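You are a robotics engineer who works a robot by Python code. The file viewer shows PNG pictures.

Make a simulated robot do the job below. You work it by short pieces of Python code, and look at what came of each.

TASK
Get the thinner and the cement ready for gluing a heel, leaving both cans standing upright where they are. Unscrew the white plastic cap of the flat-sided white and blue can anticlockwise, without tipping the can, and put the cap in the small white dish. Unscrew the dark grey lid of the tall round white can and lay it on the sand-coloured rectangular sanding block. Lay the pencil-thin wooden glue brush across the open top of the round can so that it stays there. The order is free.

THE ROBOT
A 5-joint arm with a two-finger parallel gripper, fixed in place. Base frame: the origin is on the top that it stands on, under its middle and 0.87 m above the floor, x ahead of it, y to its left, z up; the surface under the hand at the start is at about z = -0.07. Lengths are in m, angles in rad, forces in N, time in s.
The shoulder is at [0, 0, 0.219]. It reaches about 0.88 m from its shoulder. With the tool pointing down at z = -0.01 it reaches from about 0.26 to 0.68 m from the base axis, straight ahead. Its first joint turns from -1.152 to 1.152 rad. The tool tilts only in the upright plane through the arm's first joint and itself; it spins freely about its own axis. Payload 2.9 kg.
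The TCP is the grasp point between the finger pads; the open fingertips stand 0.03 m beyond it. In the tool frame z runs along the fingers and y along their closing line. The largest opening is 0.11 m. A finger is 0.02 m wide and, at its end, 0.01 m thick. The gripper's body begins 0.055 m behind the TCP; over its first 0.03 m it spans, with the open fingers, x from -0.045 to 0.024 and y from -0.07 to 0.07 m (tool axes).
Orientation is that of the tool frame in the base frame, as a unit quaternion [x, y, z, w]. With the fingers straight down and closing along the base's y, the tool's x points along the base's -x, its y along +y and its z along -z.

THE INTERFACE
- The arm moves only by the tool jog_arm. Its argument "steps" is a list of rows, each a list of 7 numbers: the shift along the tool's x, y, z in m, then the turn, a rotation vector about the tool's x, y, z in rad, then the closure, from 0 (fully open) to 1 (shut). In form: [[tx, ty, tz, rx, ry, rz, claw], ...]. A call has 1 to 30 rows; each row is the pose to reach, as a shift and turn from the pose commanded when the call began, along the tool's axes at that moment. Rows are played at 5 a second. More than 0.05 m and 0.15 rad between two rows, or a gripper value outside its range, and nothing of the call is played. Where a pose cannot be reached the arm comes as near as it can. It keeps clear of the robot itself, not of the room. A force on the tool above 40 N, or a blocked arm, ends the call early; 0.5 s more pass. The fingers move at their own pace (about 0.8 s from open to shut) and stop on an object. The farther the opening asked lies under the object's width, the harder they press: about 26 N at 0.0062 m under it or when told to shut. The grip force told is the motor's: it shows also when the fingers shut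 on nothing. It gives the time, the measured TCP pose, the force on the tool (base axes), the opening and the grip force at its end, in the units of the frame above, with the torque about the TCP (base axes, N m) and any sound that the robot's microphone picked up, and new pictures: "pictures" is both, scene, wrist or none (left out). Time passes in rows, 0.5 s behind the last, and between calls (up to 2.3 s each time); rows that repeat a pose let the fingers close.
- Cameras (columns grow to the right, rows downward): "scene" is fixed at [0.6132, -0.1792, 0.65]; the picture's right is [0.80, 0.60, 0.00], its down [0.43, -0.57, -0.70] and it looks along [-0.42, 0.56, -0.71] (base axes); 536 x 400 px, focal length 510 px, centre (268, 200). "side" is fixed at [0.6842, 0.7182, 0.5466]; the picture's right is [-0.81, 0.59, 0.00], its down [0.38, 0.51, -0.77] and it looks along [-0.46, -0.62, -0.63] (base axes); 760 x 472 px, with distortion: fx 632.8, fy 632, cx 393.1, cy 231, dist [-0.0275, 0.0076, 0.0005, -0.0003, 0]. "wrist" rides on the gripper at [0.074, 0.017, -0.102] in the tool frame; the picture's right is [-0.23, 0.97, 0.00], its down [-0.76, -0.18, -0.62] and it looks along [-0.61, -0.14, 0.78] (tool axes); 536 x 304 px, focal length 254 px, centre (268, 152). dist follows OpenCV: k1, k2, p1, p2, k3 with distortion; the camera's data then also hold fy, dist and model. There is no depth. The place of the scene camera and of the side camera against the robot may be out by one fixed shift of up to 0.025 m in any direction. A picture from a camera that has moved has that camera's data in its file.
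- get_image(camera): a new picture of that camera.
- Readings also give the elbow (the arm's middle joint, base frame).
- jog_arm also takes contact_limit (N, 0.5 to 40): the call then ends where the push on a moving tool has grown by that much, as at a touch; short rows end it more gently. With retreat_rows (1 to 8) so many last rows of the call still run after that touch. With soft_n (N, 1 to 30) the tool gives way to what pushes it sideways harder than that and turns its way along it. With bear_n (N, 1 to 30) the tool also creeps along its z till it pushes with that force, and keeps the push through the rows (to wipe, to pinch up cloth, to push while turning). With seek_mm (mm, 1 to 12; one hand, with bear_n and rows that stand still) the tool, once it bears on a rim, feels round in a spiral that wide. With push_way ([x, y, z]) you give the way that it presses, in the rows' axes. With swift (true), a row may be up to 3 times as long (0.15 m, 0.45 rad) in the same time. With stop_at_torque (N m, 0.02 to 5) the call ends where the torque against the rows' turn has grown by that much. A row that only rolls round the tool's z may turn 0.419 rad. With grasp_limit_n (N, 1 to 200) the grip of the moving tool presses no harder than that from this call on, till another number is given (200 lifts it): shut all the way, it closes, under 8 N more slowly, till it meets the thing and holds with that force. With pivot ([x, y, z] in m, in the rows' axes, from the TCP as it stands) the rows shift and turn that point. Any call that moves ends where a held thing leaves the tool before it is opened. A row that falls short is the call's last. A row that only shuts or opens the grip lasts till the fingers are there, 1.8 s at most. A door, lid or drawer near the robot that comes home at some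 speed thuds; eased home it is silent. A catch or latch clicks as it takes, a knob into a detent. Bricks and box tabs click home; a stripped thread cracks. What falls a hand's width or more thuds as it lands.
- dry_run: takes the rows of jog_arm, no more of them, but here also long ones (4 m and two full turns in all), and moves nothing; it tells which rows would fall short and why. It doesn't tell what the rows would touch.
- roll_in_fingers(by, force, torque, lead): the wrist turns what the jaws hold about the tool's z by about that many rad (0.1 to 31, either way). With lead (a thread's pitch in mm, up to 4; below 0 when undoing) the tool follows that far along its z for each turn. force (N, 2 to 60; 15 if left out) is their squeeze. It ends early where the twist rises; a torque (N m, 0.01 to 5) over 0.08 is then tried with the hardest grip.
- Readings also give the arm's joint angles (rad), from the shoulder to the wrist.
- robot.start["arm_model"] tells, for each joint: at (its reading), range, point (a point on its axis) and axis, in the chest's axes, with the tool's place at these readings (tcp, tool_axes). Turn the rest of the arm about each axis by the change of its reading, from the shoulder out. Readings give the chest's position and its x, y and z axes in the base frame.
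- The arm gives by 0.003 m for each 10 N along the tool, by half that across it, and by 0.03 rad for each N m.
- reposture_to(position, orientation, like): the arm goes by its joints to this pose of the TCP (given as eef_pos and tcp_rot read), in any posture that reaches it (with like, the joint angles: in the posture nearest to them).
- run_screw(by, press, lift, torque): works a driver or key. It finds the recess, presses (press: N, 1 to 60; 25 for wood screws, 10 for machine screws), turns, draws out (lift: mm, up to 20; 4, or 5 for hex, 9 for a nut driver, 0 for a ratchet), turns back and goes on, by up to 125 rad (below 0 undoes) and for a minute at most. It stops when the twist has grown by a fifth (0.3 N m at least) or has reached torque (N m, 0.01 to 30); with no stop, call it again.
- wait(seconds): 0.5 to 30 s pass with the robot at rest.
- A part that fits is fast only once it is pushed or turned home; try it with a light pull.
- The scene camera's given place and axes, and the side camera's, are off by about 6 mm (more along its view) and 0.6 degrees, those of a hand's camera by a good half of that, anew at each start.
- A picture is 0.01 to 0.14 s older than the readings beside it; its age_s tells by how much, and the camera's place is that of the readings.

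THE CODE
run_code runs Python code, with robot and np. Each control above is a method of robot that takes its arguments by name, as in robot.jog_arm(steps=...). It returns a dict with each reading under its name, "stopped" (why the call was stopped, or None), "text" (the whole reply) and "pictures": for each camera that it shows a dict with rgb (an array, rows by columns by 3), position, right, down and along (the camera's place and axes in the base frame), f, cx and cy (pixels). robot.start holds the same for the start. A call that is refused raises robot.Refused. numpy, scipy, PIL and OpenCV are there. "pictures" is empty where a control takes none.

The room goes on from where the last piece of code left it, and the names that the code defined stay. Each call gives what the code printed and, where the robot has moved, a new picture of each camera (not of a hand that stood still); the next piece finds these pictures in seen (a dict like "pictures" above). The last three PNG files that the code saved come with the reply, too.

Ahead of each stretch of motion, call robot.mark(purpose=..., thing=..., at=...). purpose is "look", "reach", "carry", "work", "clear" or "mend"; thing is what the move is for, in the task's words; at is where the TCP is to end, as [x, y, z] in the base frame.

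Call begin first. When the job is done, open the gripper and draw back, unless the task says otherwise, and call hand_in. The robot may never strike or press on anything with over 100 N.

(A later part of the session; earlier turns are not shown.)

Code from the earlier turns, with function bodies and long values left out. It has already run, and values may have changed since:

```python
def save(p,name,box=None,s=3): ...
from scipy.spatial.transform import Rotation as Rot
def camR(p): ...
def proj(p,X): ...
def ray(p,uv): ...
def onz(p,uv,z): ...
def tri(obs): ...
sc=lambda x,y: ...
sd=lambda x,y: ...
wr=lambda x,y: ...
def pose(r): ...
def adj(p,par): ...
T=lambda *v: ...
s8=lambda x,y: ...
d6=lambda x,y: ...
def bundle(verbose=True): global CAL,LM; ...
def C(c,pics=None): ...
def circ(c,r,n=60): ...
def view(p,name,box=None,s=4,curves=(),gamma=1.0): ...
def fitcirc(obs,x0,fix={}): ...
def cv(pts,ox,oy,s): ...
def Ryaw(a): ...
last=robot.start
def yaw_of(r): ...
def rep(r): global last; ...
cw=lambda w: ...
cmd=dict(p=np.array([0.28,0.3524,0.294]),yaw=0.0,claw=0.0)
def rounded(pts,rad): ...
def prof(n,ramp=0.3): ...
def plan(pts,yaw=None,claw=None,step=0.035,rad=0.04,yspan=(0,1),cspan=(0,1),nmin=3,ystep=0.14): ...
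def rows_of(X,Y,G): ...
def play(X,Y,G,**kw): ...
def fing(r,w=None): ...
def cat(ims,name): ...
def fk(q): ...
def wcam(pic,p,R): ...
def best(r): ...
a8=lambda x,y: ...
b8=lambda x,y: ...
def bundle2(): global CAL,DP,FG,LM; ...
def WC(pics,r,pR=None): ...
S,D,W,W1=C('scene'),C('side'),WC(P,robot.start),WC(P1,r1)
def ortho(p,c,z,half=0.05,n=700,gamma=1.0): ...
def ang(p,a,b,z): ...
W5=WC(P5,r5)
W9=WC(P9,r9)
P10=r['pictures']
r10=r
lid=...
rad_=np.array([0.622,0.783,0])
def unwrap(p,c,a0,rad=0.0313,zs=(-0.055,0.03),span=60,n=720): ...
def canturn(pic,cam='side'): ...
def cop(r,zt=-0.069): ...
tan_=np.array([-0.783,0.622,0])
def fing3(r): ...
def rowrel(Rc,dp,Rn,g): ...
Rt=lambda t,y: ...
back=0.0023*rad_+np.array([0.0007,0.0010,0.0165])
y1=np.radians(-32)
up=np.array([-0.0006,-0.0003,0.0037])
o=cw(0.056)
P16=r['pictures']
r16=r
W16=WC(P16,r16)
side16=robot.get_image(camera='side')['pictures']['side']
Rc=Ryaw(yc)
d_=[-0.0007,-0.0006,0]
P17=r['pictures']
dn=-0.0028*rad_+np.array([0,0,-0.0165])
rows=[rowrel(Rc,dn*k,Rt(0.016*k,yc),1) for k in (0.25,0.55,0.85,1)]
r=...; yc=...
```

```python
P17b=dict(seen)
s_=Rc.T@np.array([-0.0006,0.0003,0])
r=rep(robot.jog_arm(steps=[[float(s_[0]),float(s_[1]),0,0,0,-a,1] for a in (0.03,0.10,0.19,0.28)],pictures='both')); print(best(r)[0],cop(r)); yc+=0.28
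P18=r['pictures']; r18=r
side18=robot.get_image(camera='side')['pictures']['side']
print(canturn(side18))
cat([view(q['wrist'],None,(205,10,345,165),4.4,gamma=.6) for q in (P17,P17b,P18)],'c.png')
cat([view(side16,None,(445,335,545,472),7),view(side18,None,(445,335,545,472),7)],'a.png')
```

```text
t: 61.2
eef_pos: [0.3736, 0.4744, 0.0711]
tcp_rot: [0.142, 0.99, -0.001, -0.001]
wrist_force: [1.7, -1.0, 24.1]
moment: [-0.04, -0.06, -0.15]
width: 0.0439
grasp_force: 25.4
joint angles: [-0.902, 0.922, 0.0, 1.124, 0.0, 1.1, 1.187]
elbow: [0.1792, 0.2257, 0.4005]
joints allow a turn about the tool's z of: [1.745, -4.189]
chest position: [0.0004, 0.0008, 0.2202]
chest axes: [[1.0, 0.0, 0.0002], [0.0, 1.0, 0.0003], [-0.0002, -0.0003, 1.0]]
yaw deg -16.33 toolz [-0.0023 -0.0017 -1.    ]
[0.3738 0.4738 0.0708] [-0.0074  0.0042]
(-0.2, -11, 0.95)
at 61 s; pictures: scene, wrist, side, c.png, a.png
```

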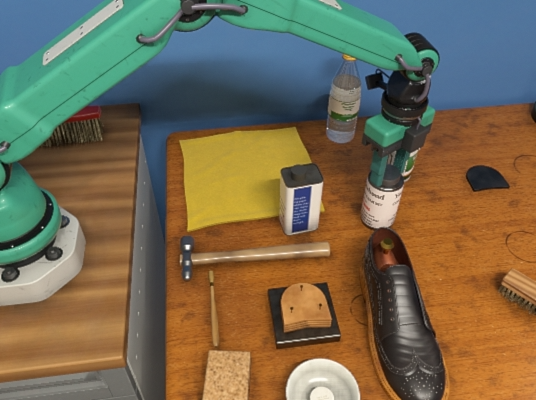

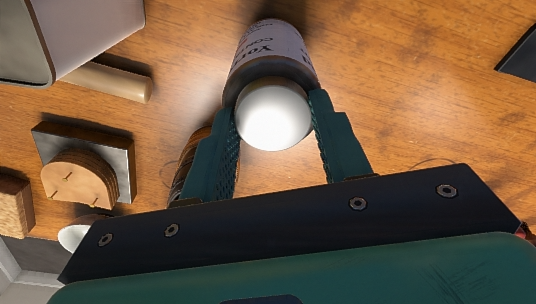

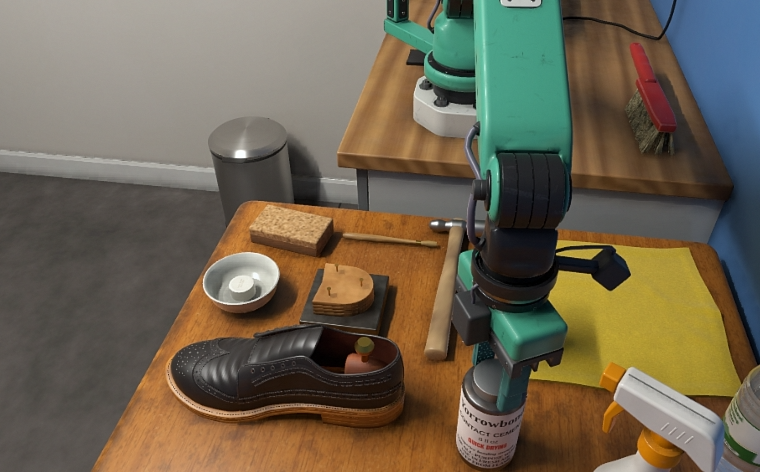

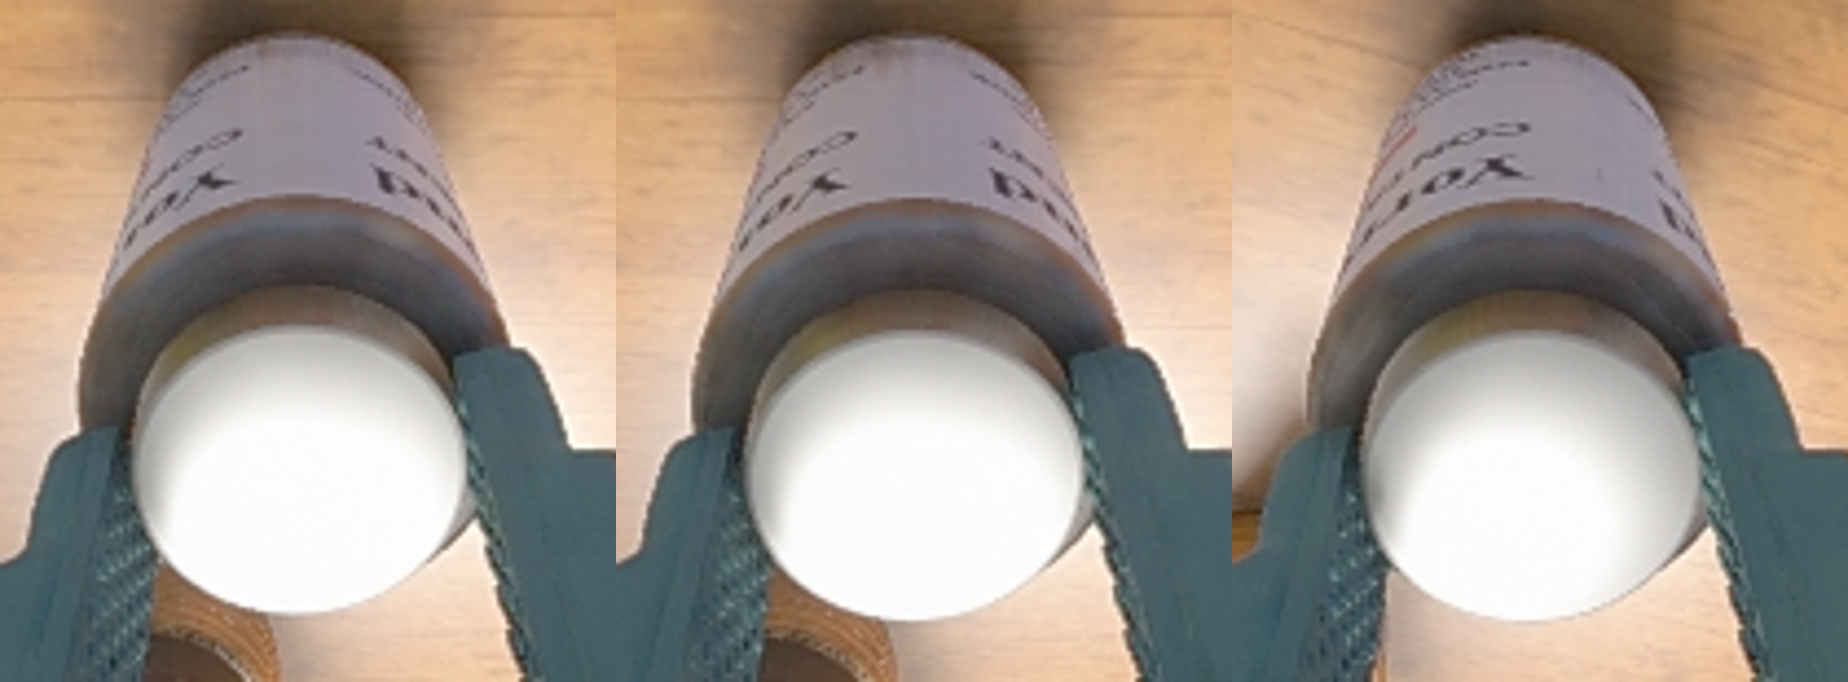

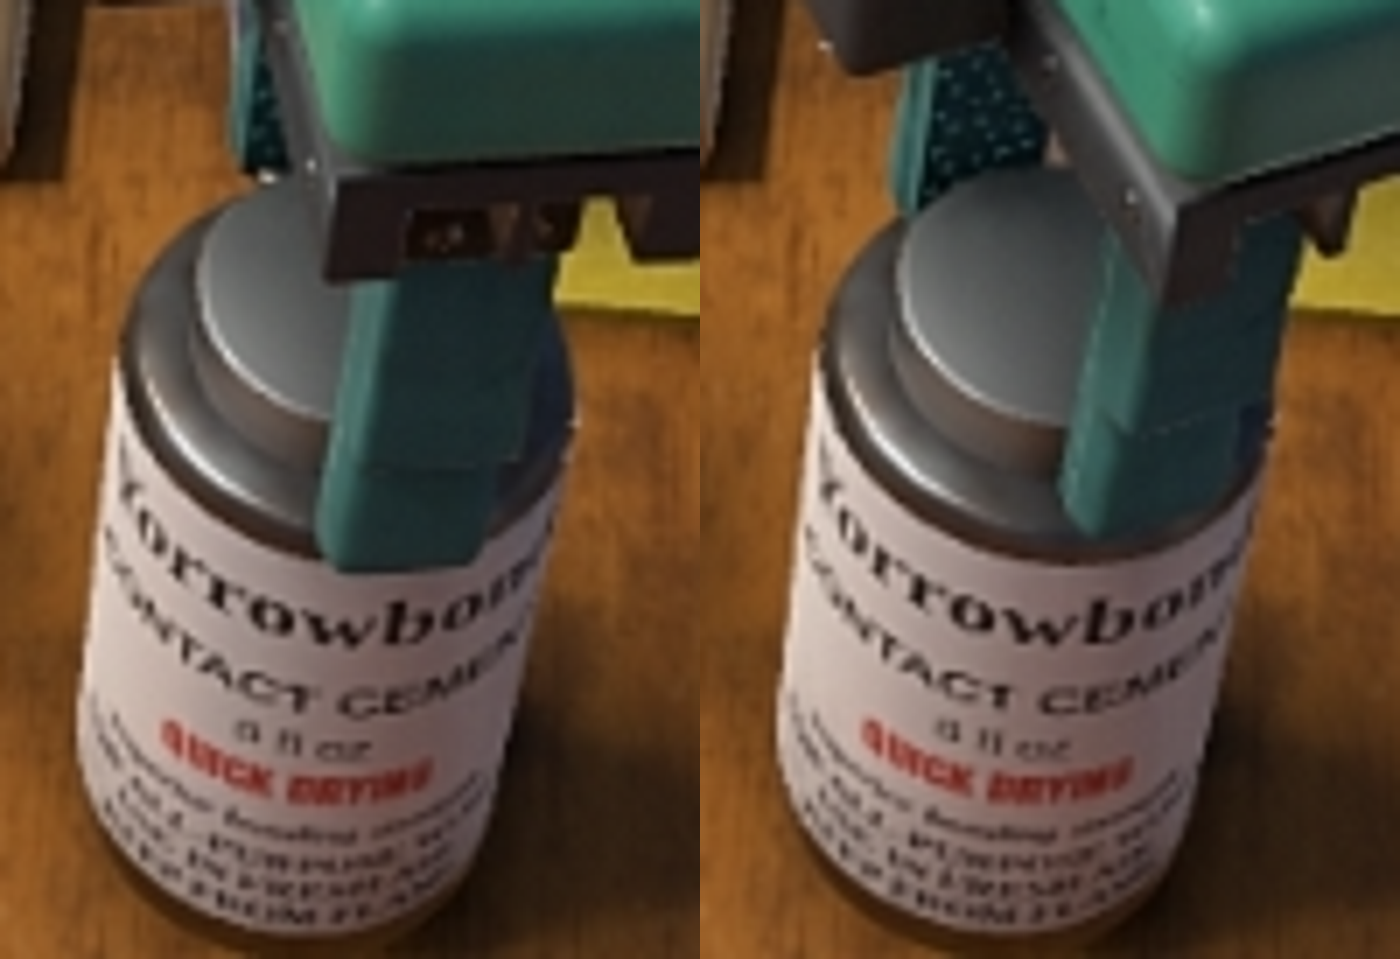

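```python
r=rep(robot.jog_arm(steps=[[0,0,0,0,0,-float(a),1] for a in 4.08*prof(16,0.18)],bear_n=24,stop_at_torque=0.25,pictures='both')); print(best(r)[0],cop(r))
P19=r['pictures']; r19=r
if not r['stopped']:
    yc+=4.08; Rc=Rt(0.016,yc); up=0.0028*rad_+np.array([0,0,0.0135])
    r=rep(robot.jog_arm(steps=[rowrel(Rc,up*k,Rt(0.016*(1-k),yc),1) for k in (0.3,0.7,1)],pictures='both')); print(best(r)[0])
side19=robot.get_image(camera='side')['pictures']['side']
print(canturn(side19),canturn(r['pictures']['scene'],'scene'))
cat([view(side18,None,(445,335,545,472),7),view(side19,None,(445,335,545,472),7)],'a.png')
```

```text
t: 65.3
eef_pos: [0.3745, 0.474, 0.0689]
tcp_rot: [0.948, 0.319, 0.0, -0.001]
wrist_force: [0.6, 0.1, 24.3]
moment: [-0.07, -0.01, -0.08]
width: 0.0439
grasp_force: 25.4
joint angles: [-0.902, 0.922, 0.0, 1.129, 0.0, 1.091, -2.89]
elbow: [0.1792, 0.2257, 0.4005]
joints allow a turn about the tool's z of: [5.76, 0.0]
chest position: [0.0004, 0.0008, 0.2202]
chest axes: [[1.0, 0.0, 0.0002], [0.0, 1.0, 0.0003], [-0.0002, -0.0003, 1.0]]
yaw deg 217.2 toolz [-0.0006  0.0019 -1.    ]
[0.3743 0.4737 0.0689] [-0.003  -0.0034]
t: 66.3
eef_pos: [0.374, 0.4741, 0.0691]
tcp_rot: [0.946, 0.325, 0.001, 0.0]
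wrist_force: [1.6, 0.4, 2.2]
moment: [-0.05, -0.09, -0.01]
width: 0.0438
grasp_force: 25.8
joint angles: [-0.904, 0.92, 0.0, 1.133, 0.0, 1.089, -2.897]
elbow: [0.177, 0.227, 0.4021]
joints allow a turn about the tool's z of: [5.76, 0.0]
chest position: [0.0004, 0.0008, 0.2202]
chest axes: [[1.0, 0.0, 0.0], [0.0, 1.0, 0.0], [0.0, 0.0, 1.0]]
yaw deg 217.92 toolz [ 0.0019  0.0006 -1.    ]
[0.3734 0.4739 0.069 ]
(3.5, -6, 0.92) (0.7, -2, 0.93)
at 66 s; pictures: scene, wrist, side, a.png
```

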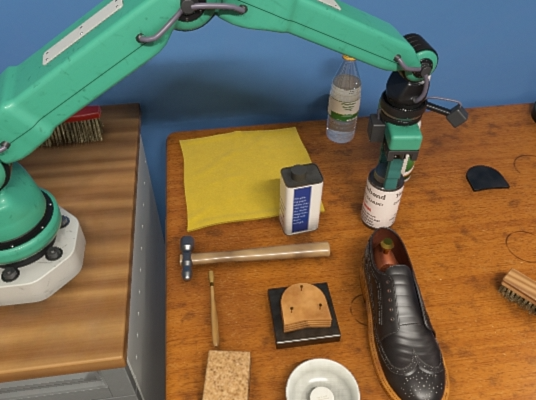

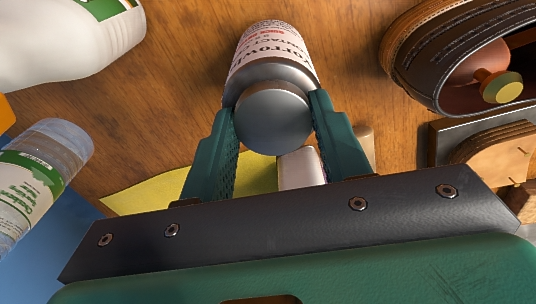

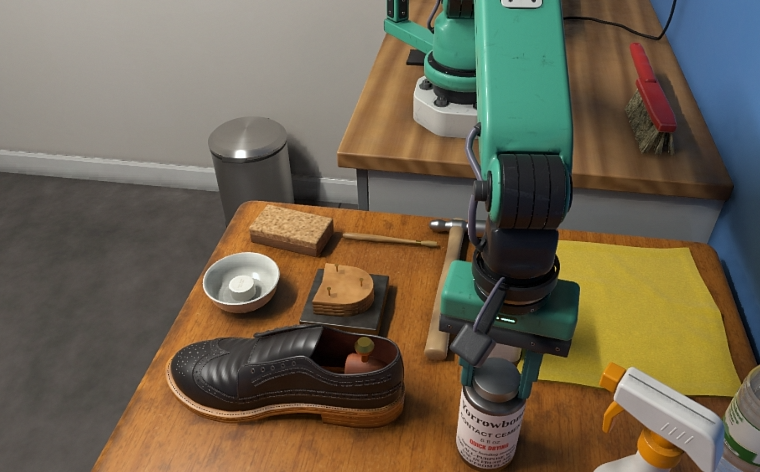

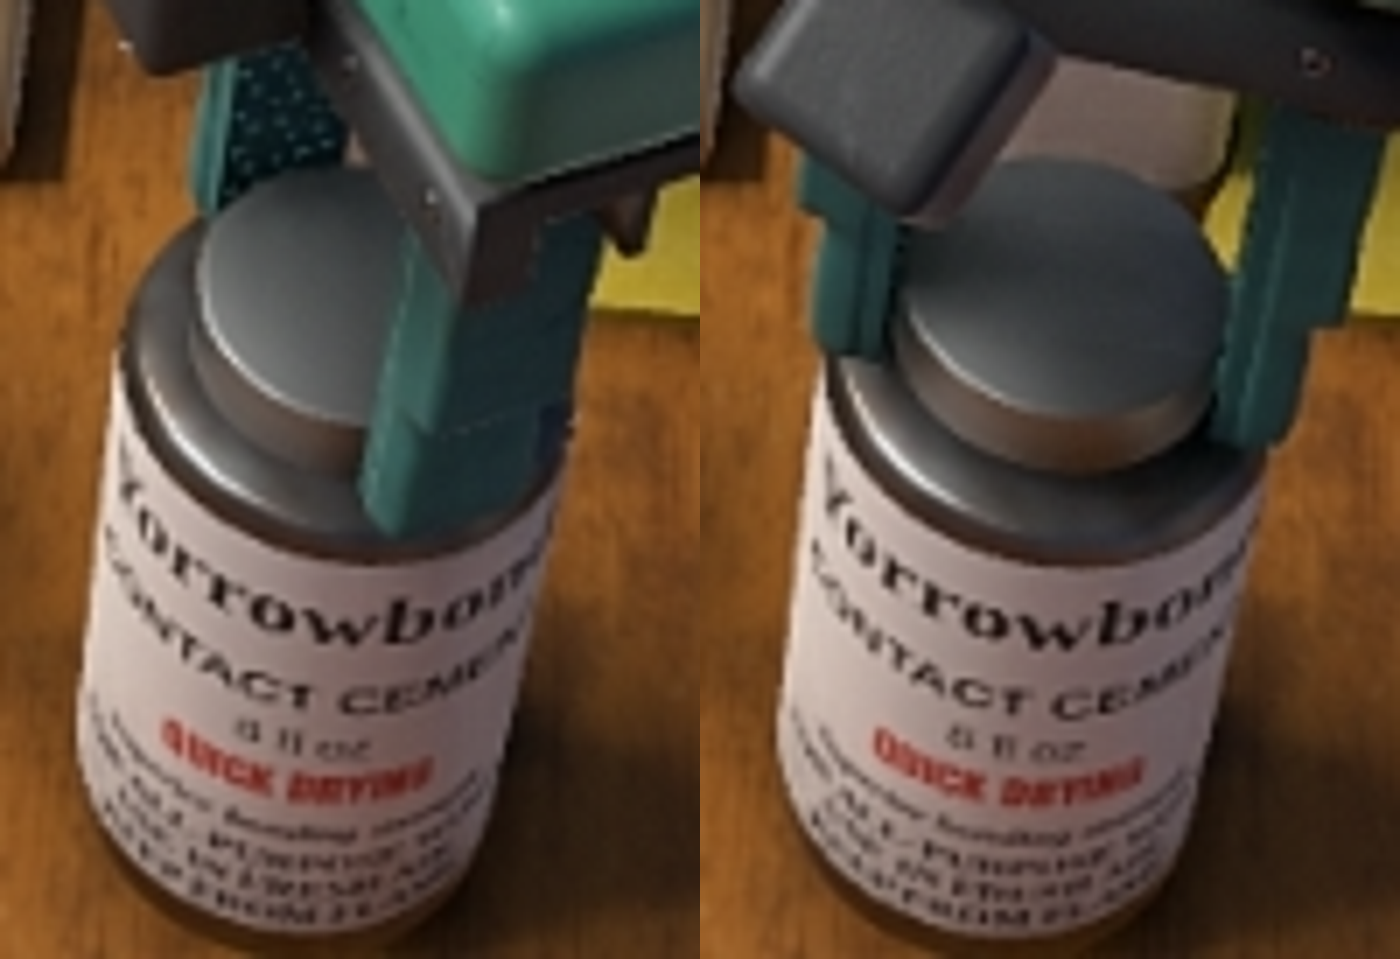

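```python
Rc=Ryaw(yc); s_=Rc.T@np.array([0.0005,0,0.0070])
rows=[[0,0,-0.001,0,0,0,o],[s_[0],s_[1],-0.005,0,0,0.05,o],[*s_,0,0,0.19,o]]+[[*s_,0,0,0.19+a,o] for a in (4.33-0.19)*prof(12,0.13)]
r=rep(robot.jog_arm(steps=[list(map(float,x)) for x in rows],pictures='both')); print(best(r)[0]); yc-=4.33
P20=r['pictures']; r20=r; W20=WC(P20,r20)
side20=robot.get_image(camera='side')['pictures']['side']
print(canturn(side20))
cat([ortho(W20,best(r)[0],lid[2]+.0022,.035),view(side20,None,(445,335,545,472),6),view(P20['scene'],None,(355,140,425,235),8)],'a.png')
```

```text
t: 70.1
eef_pos: [0.3735, 0.4741, 0.0746]
tcp_rot: [0.262, 0.965, -0.001, 0.0]
wrist_force: [1.0, 0.5, 0.4]
moment: [0.01, 0.01, -0.01]
width: 0.0555
grasp_force: 0.1
joint angles: [-0.904, 0.913, 0.0, 1.126, 0.0, 1.103, 1.435]
elbow: [0.177, 0.2253, 0.4039]
joints allow a turn about the tool's z of: [1.571, -4.363]
chest position: [0.0004, 0.0008, 0.2202]
chest axes: [[1.0, 0.0, 0.0], [0.0, 1.0, 0.0], [0.0, 0.0, 1.0]]
yaw deg -30.38 toolz [-0.0005 -0.0019 -1.    ]
[0.3733 0.4741 0.075 ]
(3.7, -6, 0.91)
at 70 s; pictures: scene, wrist, side, a.png
```

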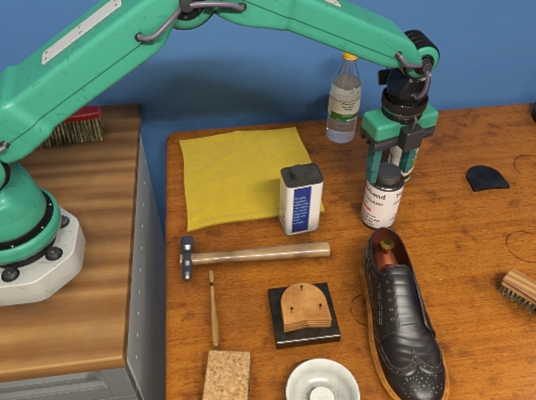

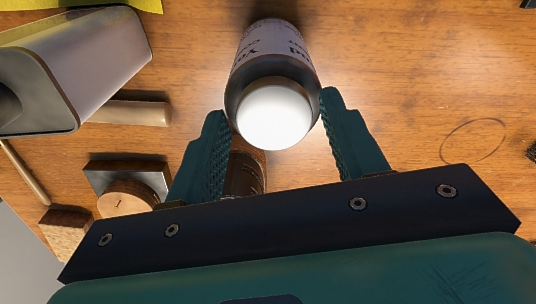

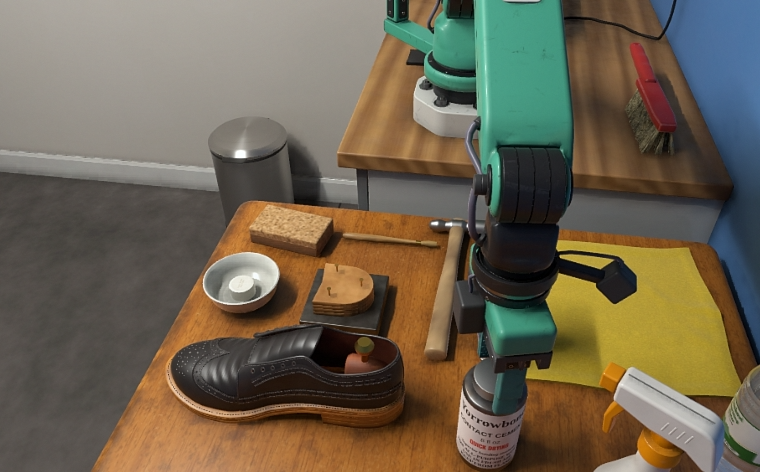

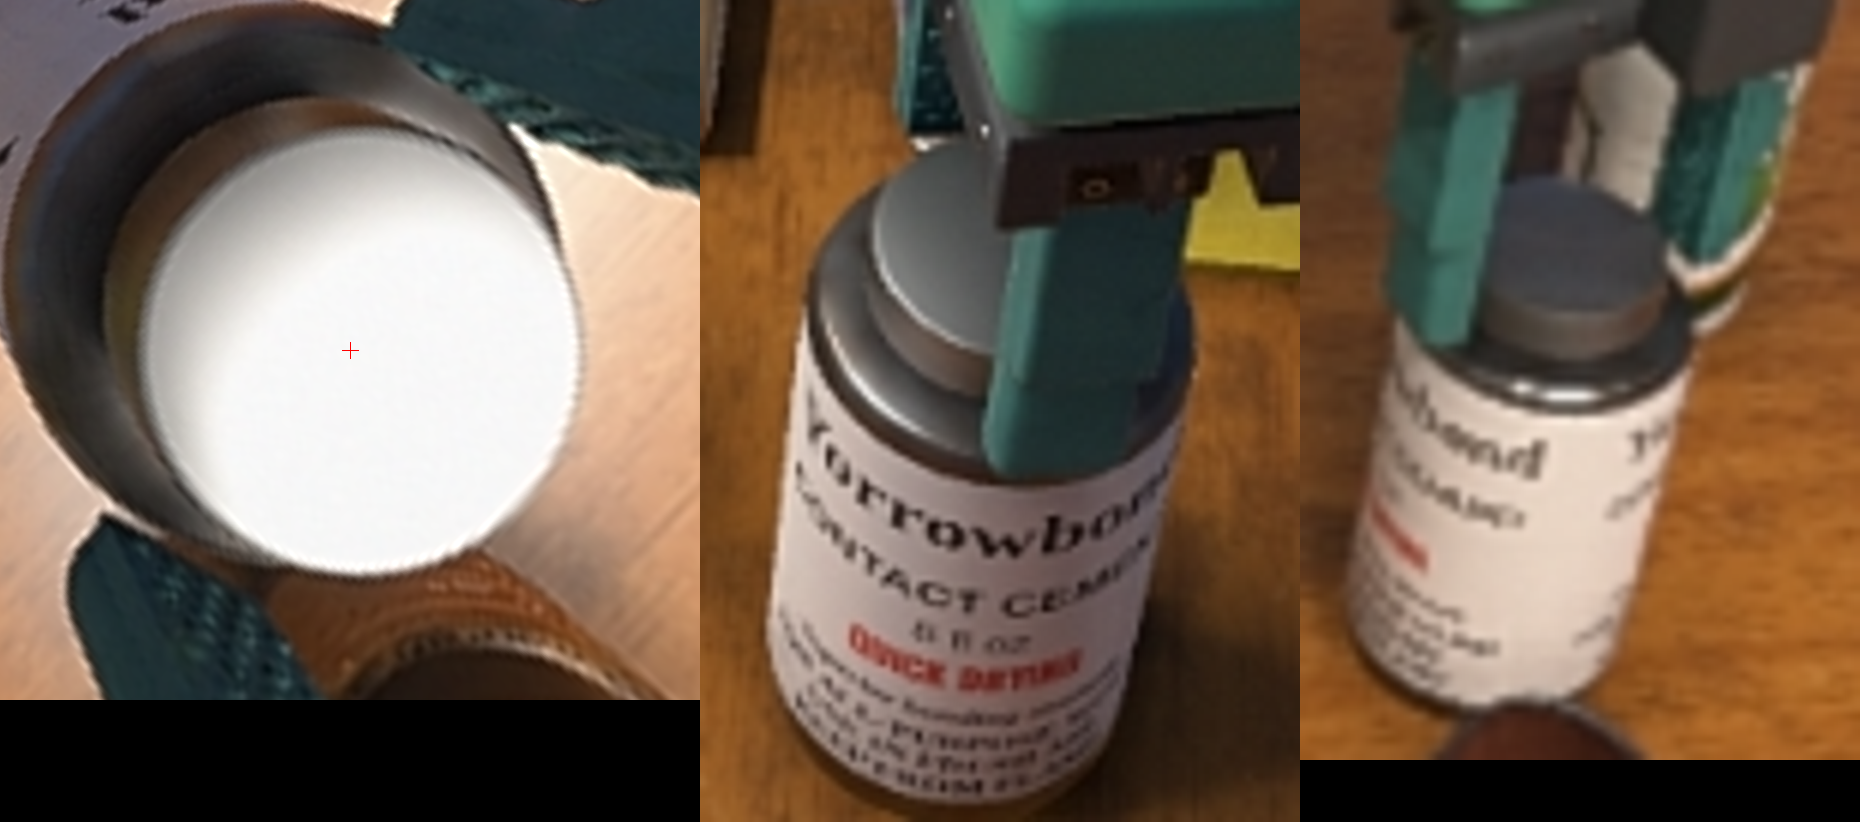

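```python
Rc=Ryaw(yc); d_=[0.0009,0,-0.0003]
r=rep(robot.jog_arm(steps=[rowrel(Rc,d_,Rc,o),rowrel(Rc,d_,Rc,1)]+[rowrel(Rc,d_+(-0.0013*rad_+np.array([0,0,-0.0075]))*k,Rt(0.007*k,yc),1) for k in (0.5,1)])); print(best(r)[0],cop(r))
r=rep(robot.jog_arm(steps=[[0,0,0,0,0,-float(a),1] for a in 4.33*prof(17,0.18)],bear_n=13,stop_at_torque=0.15,pictures='both')); print(best(r)[0],cop(r))
P21=r['pictures']; r21=r; ct=canturn(P21['scene'],'scene'); print(ct)
if not r['stopped'] and ct[2]>0.8 and abs(ct[0])<12:
    yc+=4.33; Rc=Rt(0.007,yc); up=0.0013*rad_+np.array([0,0,0.0075])
    r=rep(robot.jog_arm(steps=[rowrel(Rc,up*k,Rt(0.007*(1-k),yc),1) for k in (0.5,1)]+[rowrel(Rc,up+[0,0,.0045],Ryaw(yc),1)]*3,pictures='both')); print(best(r)[0])
side21=robot.get_image(camera='side')['pictures']['side']
print(canturn(side21))
cat([view(side19,None,(445,335,545,472),7),view(side21,None,(445,335,545,472),7)],'a.png')
```

```text
t: 71.8
eef_pos: [0.3736, 0.4716, 0.0754]
tcp_rot: [0.262, 0.965, 0.0, 0.001]
wrist_force: [-1.2, 1.2, 13.0]
moment: [0.04, 0.07, -0.01]
width: 0.0441
grasp_force: 25.7
joint angles: [-0.901, 0.915, 0.0, 1.124, 0.0, 1.103, 1.429]
elbow: [0.1791, 0.2227, 0.4062]
joints allow a turn about the tool's z of: [1.571, -4.363]
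chest position: [0.0004, 0.0008, 0.2202]
chest axes: [[1.0, 0.0, 0.0001], [0.0, 1.0, 0.0002], [-0.0001, -0.0002, 1.0]]
yaw deg -30.38 toolz [ 0.0019 -0.0005 -1.    ]
[0.3742 0.4724 0.0751] [ 0.0079 -0.0103]
t: 76.7
eef_pos: [0.3752, 0.4732, 0.0752]
tcp_rot: [0.946, 0.323, -0.001, 0.002]
wrist_force: [-1.5, -3.3, 13.9]
moment: [0.02, 0.03, -0.05]
width: 0.0441
grasp_force: 26.5
joint angles: [-0.901, 0.915, 0.0, 1.122, 0.0, 1.108, -2.899]
elbow: [0.1791, 0.2227, 0.4062]
joints allow a turn about the tool's z of: [5.76, 0.0]
chest position: [0.0004, 0.0008, 0.2202]
chest axes: [[1.0, 0.0, 0.0001], [0.0, 1.0, 0.0002], [-0.0001, -0.0002, 1.0]]
yaw deg 217.7 toolz [-0.0006 -0.0044 -1.    ]
[0.3749 0.4731 0.0753] [0.0134 0.0357]
(4.2, 5, 0.86)
t: 78.1
eef_pos: [0.3746, 0.4731, 0.0812]
tcp_rot: [0.946, 0.324, 0.001, 0.0]
wrist_force: [-0.4, -0.4, 0.0]
mean force: [-0.22, -0.42, -0.22]
moment: [-0.05, 0.0, 0.01]
width: 0.0441
grasp_force: 26.1
joint angles: [-0.902, 0.906, 0.0, 1.124, 0.0, 1.11, -2.899]
elbow: [0.1788, 0.2217, 0.405]
joints allow a turn about the tool's z of: [5.76, 0.0]
chest position: [0.0004, 0.0008, 0.2202]
chest axes: [[1.0, 0.0, 0.0], [0.0, 1.0, 0.0], [0.0, 0.0, 1.0]]
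yaw deg 217.81 toolz [ 0.0019  0.0006 -1.    ]
[0.3744 0.4734 0.0807]
(3.7, -6, 0.93)
at 78 s; pictures: scene, wrist, side, a.png
```

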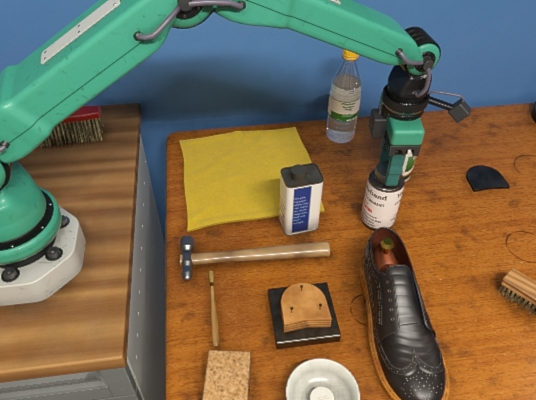

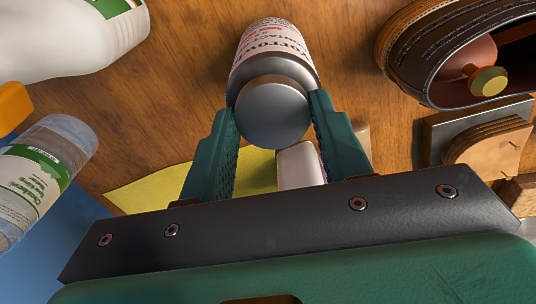

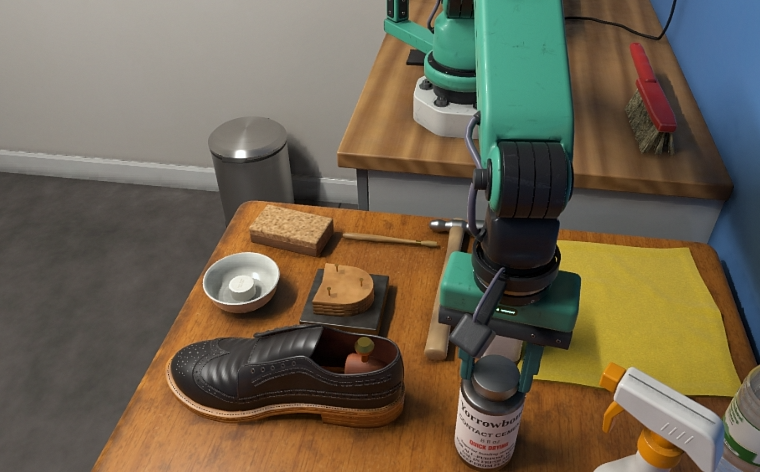

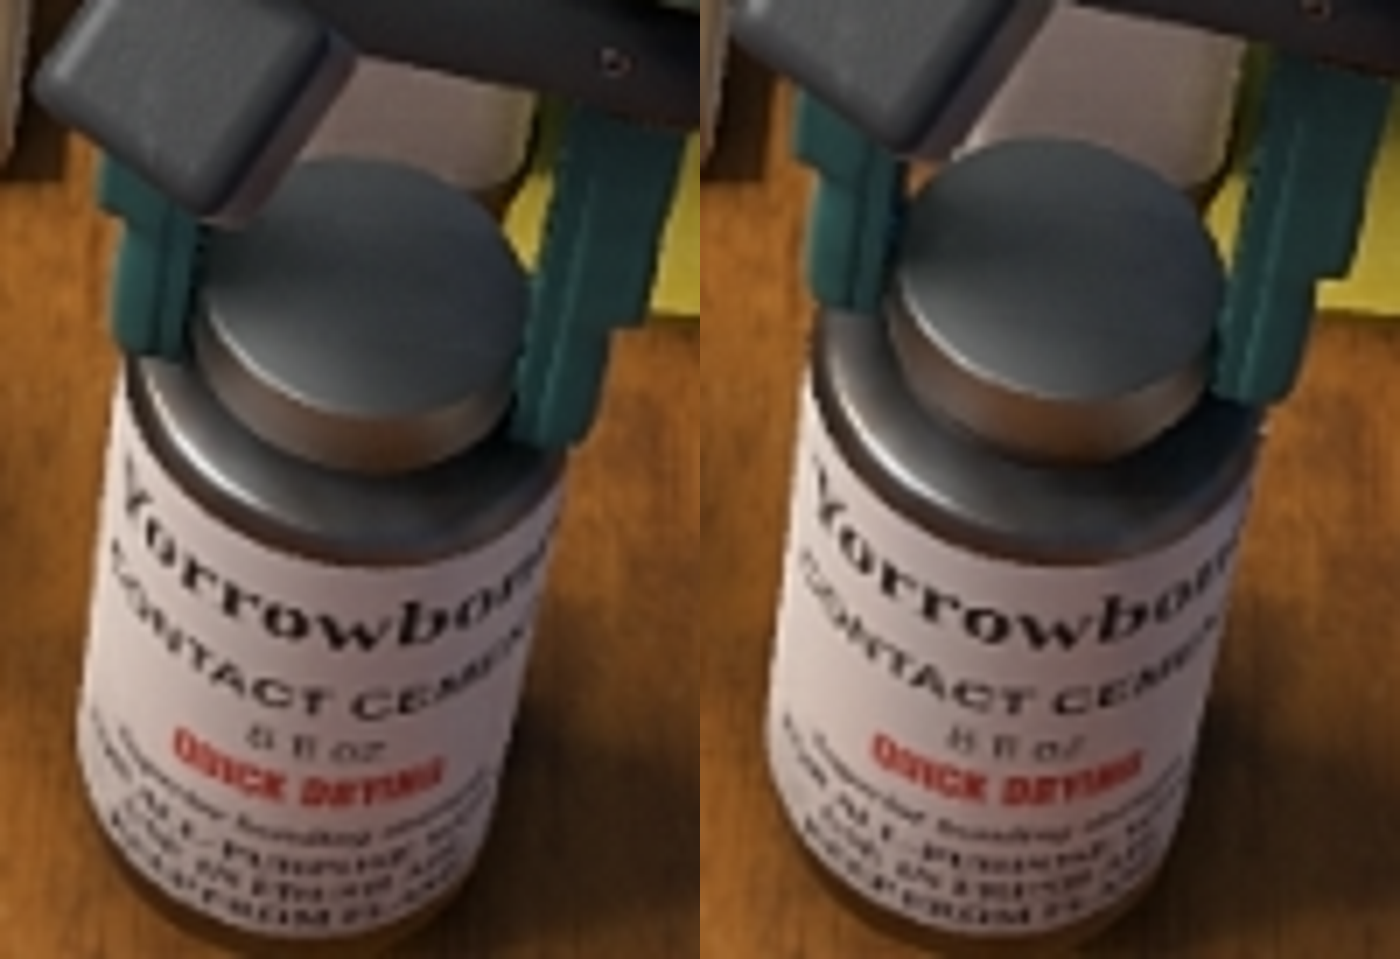

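```python
blk=np.mean([LM[k] for k in('S1','S2','S3','S4')],axis=0); print(blk)
robot.mark(purpose="carry",thing="dark grey lid to the sanding block",at=[float(blk[0]),float(blk[1]),-0.009])
cmd.update(p=best(last)[0],yaw=yc,claw=1.0); p=cmd['p'].copy()
r=play(*plan([[p[0],p[1],0.13]],step=0.016),pictures='both'); print(best(r)[0])
P22=r['pictures']; r22=r; side22=robot.get_image(camera='side')['pictures']['side']
cat([view(side22,None,(440,300,545,472),6),view(P22['scene'],None,(350,120,430,235),9)],'a.png')
```

```text
[ 0.3666  0.0397 -0.0448]
t: 79.5
eef_pos: [0.3756, 0.4722, 0.129]
tcp_rot: [0.946, 0.324, 0.001, 0.0]
wrist_force: [0.4, -0.7, 0.1]
moment: [-0.01, -0.01, 0.02]
width: 0.0441
grasp_force: 25.8
joint angles: [-0.901, 0.85, 0.0, 1.08, 0.0, 1.211, -2.901]
elbow: [0.173, 0.2151, 0.4242]
joints allow a turn about the tool's z of: [5.76, 0.0]
chest position: [0.0004, 0.0008, 0.2202]
chest axes: [[1.0, 0.0, 0.0], [0.0, 1.0, 0.0], [0.0, 0.0, 1.0]]
yaw deg 217.81 toolz [ 0.0019  0.0006 -1.    ]
[0.3751 0.4726 0.1286]
at 79 s; pictures: scene, wrist, side, a.png
```

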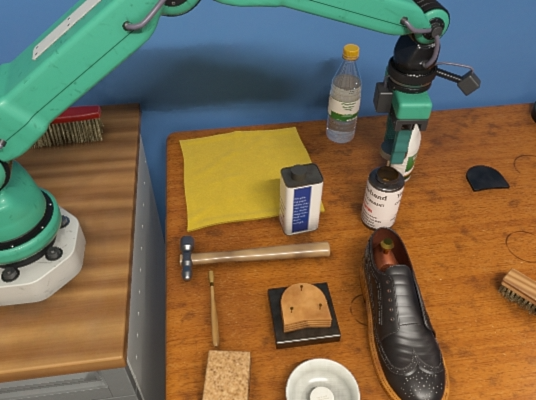

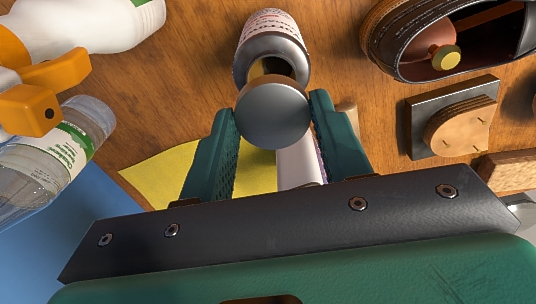

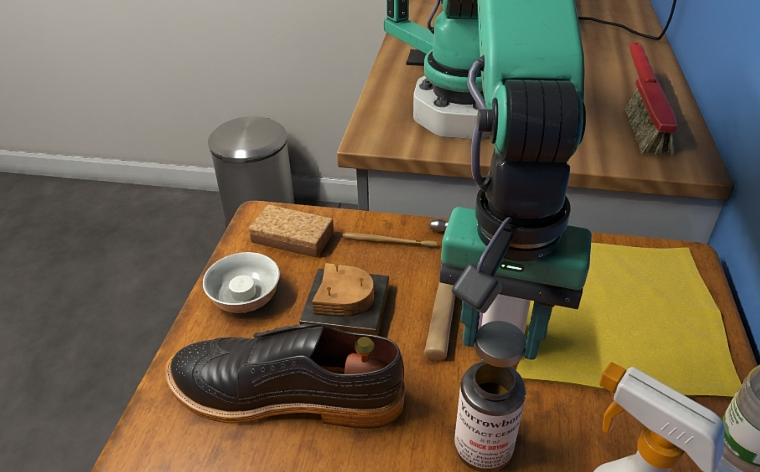

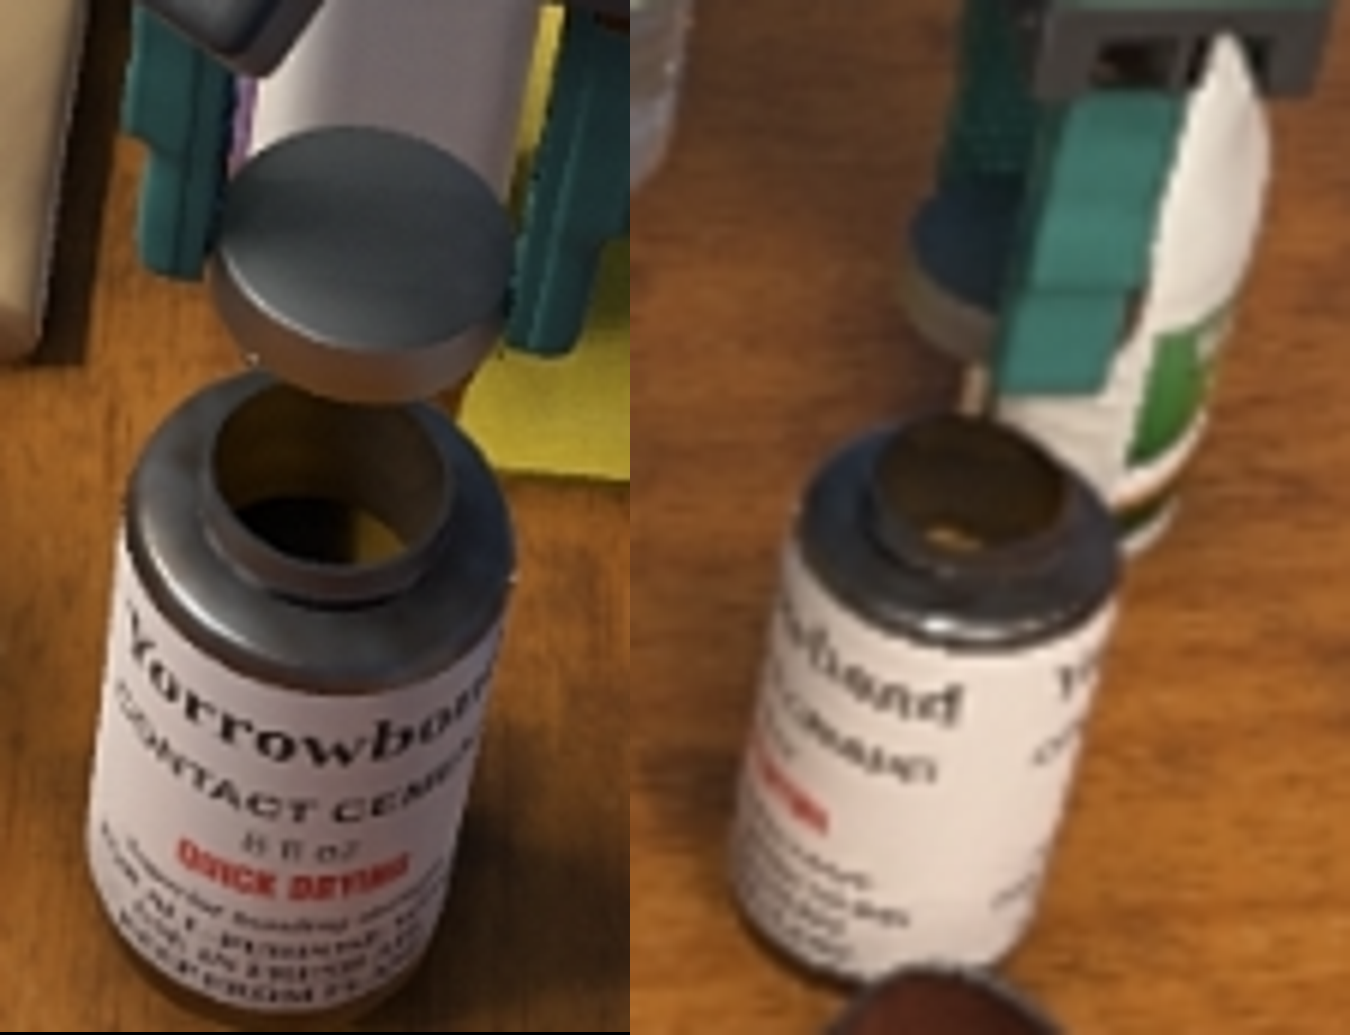

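```python
cmd['p']=best(last)[0]
pl=plan([[blk[0],blk[1],0.08],[blk[0],blk[1],0.003]],np.radians(140),rad=0.05,yspan=(0.0,0.9),step=0.04)
r=play(*pl,pictures='both'); P23=r['pictures']; r23=r; W23=WC(P23,r23); print(best(r)[0])
cs=[np.array([LM[k] for k in('S1','S2','S3','S4','S1')])]
cat([ortho(W23,best(r)[0],-.0445,.08),view(W23,None,None,2,cs)],'a.png')
```

```text
t: 83.4
eef_pos: [0.3664, 0.0394, 0.0031]
tcp_rot: [0.94, -0.34, 0.001, -0.001]
wrist_force: [-1.0, -0.1, -0.5]
moment: [0.01, -0.01, 0.01]
width: 0.0441
grasp_force: 25.9
joint angles: [-0.106, 0.527, 0.0, 2.169, 0.0, 0.445, -2.342]
elbow: [0.1951, 0.0208, 0.4994]
joints allow a turn about the tool's z of: [5.236, -0.524]
chest position: [0.0004, 0.0008, 0.2202]
chest axes: [[1.0, 0.0, 0.0], [0.0, 1.0, 0.0], [0.0, 0.0, 1.0]]
yaw deg 140.23 toolz [ 0.0026  0.0012 -1.    ]
[0.3667 0.0393 0.003 ]
at 83 s; pictures: scene, wrist, side, a.png
```

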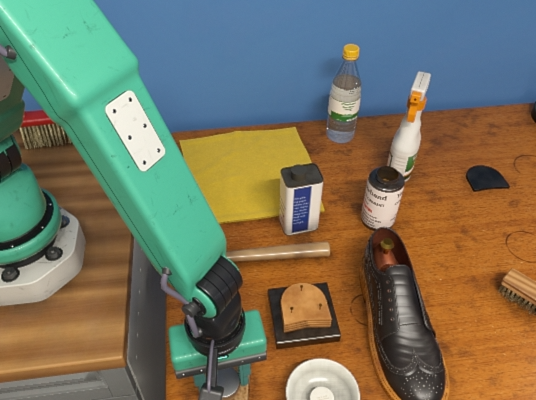

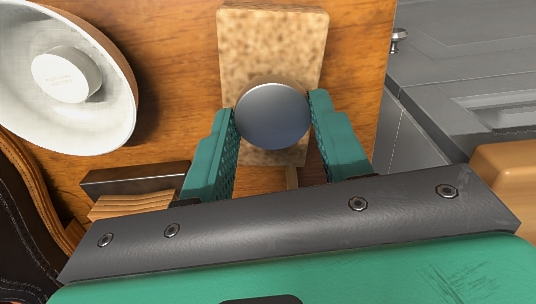

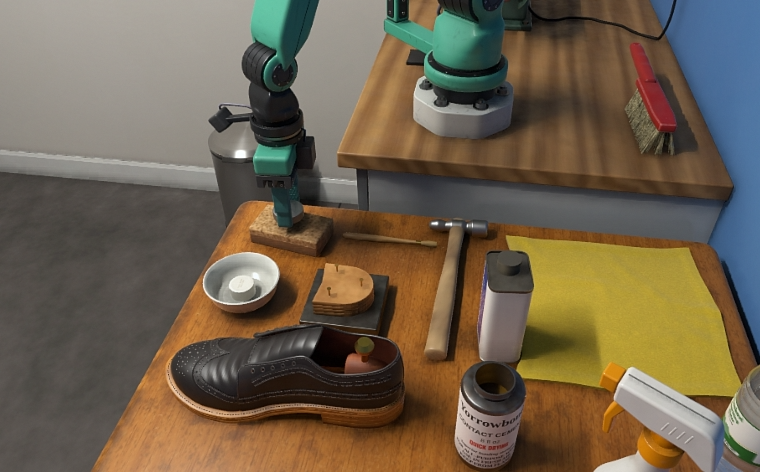

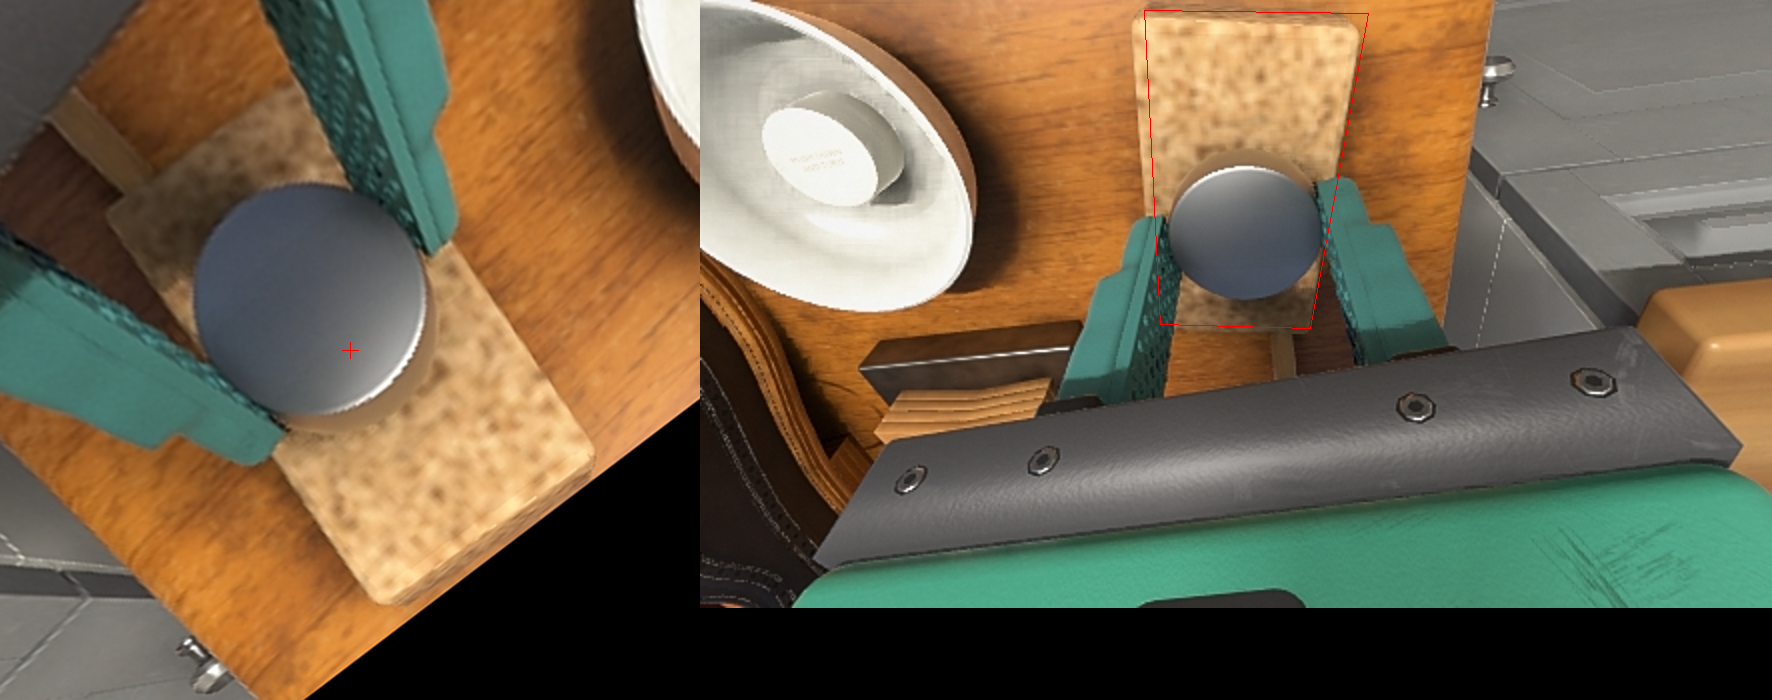

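```python
cmd['p']=best(last)[0]; p=cmd['p'].copy()
r=play(*plan([[p[0]-0.0003,p[1]+0.003,-0.005],[p[0]-0.0003,p[1]+0.003,-0.0135]],step=0.0028,rad=0.004),contact_limit=2.5,pictures='both'); print(best(r)[0])
side24=robot.get_image(camera='side')['pictures']['side']
mid=(LM['bend']+LM['btip'])/2
cat([ortho(q,mid,-.0645,.075,600) for q in (W5,W9,WC(P10,r10))],'a.png')
cat([ortho(q,mid,-.0645,.075,600) for q in (S,C('scene',P22),adj(side24,CAL['side']))],'b.png')
print(mid)
```

```text
t: 85.5
eef_pos: [0.3653, 0.0426, -0.0081]
tcp_rot: [0.94, -0.34, 0.001, -0.001]
wrist_force: [0.8, -0.1, 0.2]
moment: [0.01, 0.01, 0.01]
width: 0.0441
grasp_force: 25.9
joint angles: [-0.117, 0.555, 0.0, 2.171, 0.0, 0.414, -2.33]
elbow: [0.2025, 0.0233, 0.4926]
joints allow a turn about the tool's z of: [5.236, -0.524]
chest position: [0.0004, 0.0008, 0.2202]
chest axes: [[1.0, 0.0, 0.0], [0.0, 1.0, 0.0], [0.0, 0.0, 1.0]]
stopped in row 8: the force on the tool changed by as much as was asked; the commanded pose now lies on the row's line, as far along as the tool got
yaw deg 140.23 toolz [ 0.0026  0.0012 -1.    ]
STOPPED stopped in row 8: the force on the tool changed by as much as was asked; the commanded pose now lies on the row's line, as far along as the tool got
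[ 0.3655  0.0428 -0.0079]
[ 0.2565  0.1379 -0.0647]
at 86 s; pictures: scene, wrist, side, a.png, b.png
```

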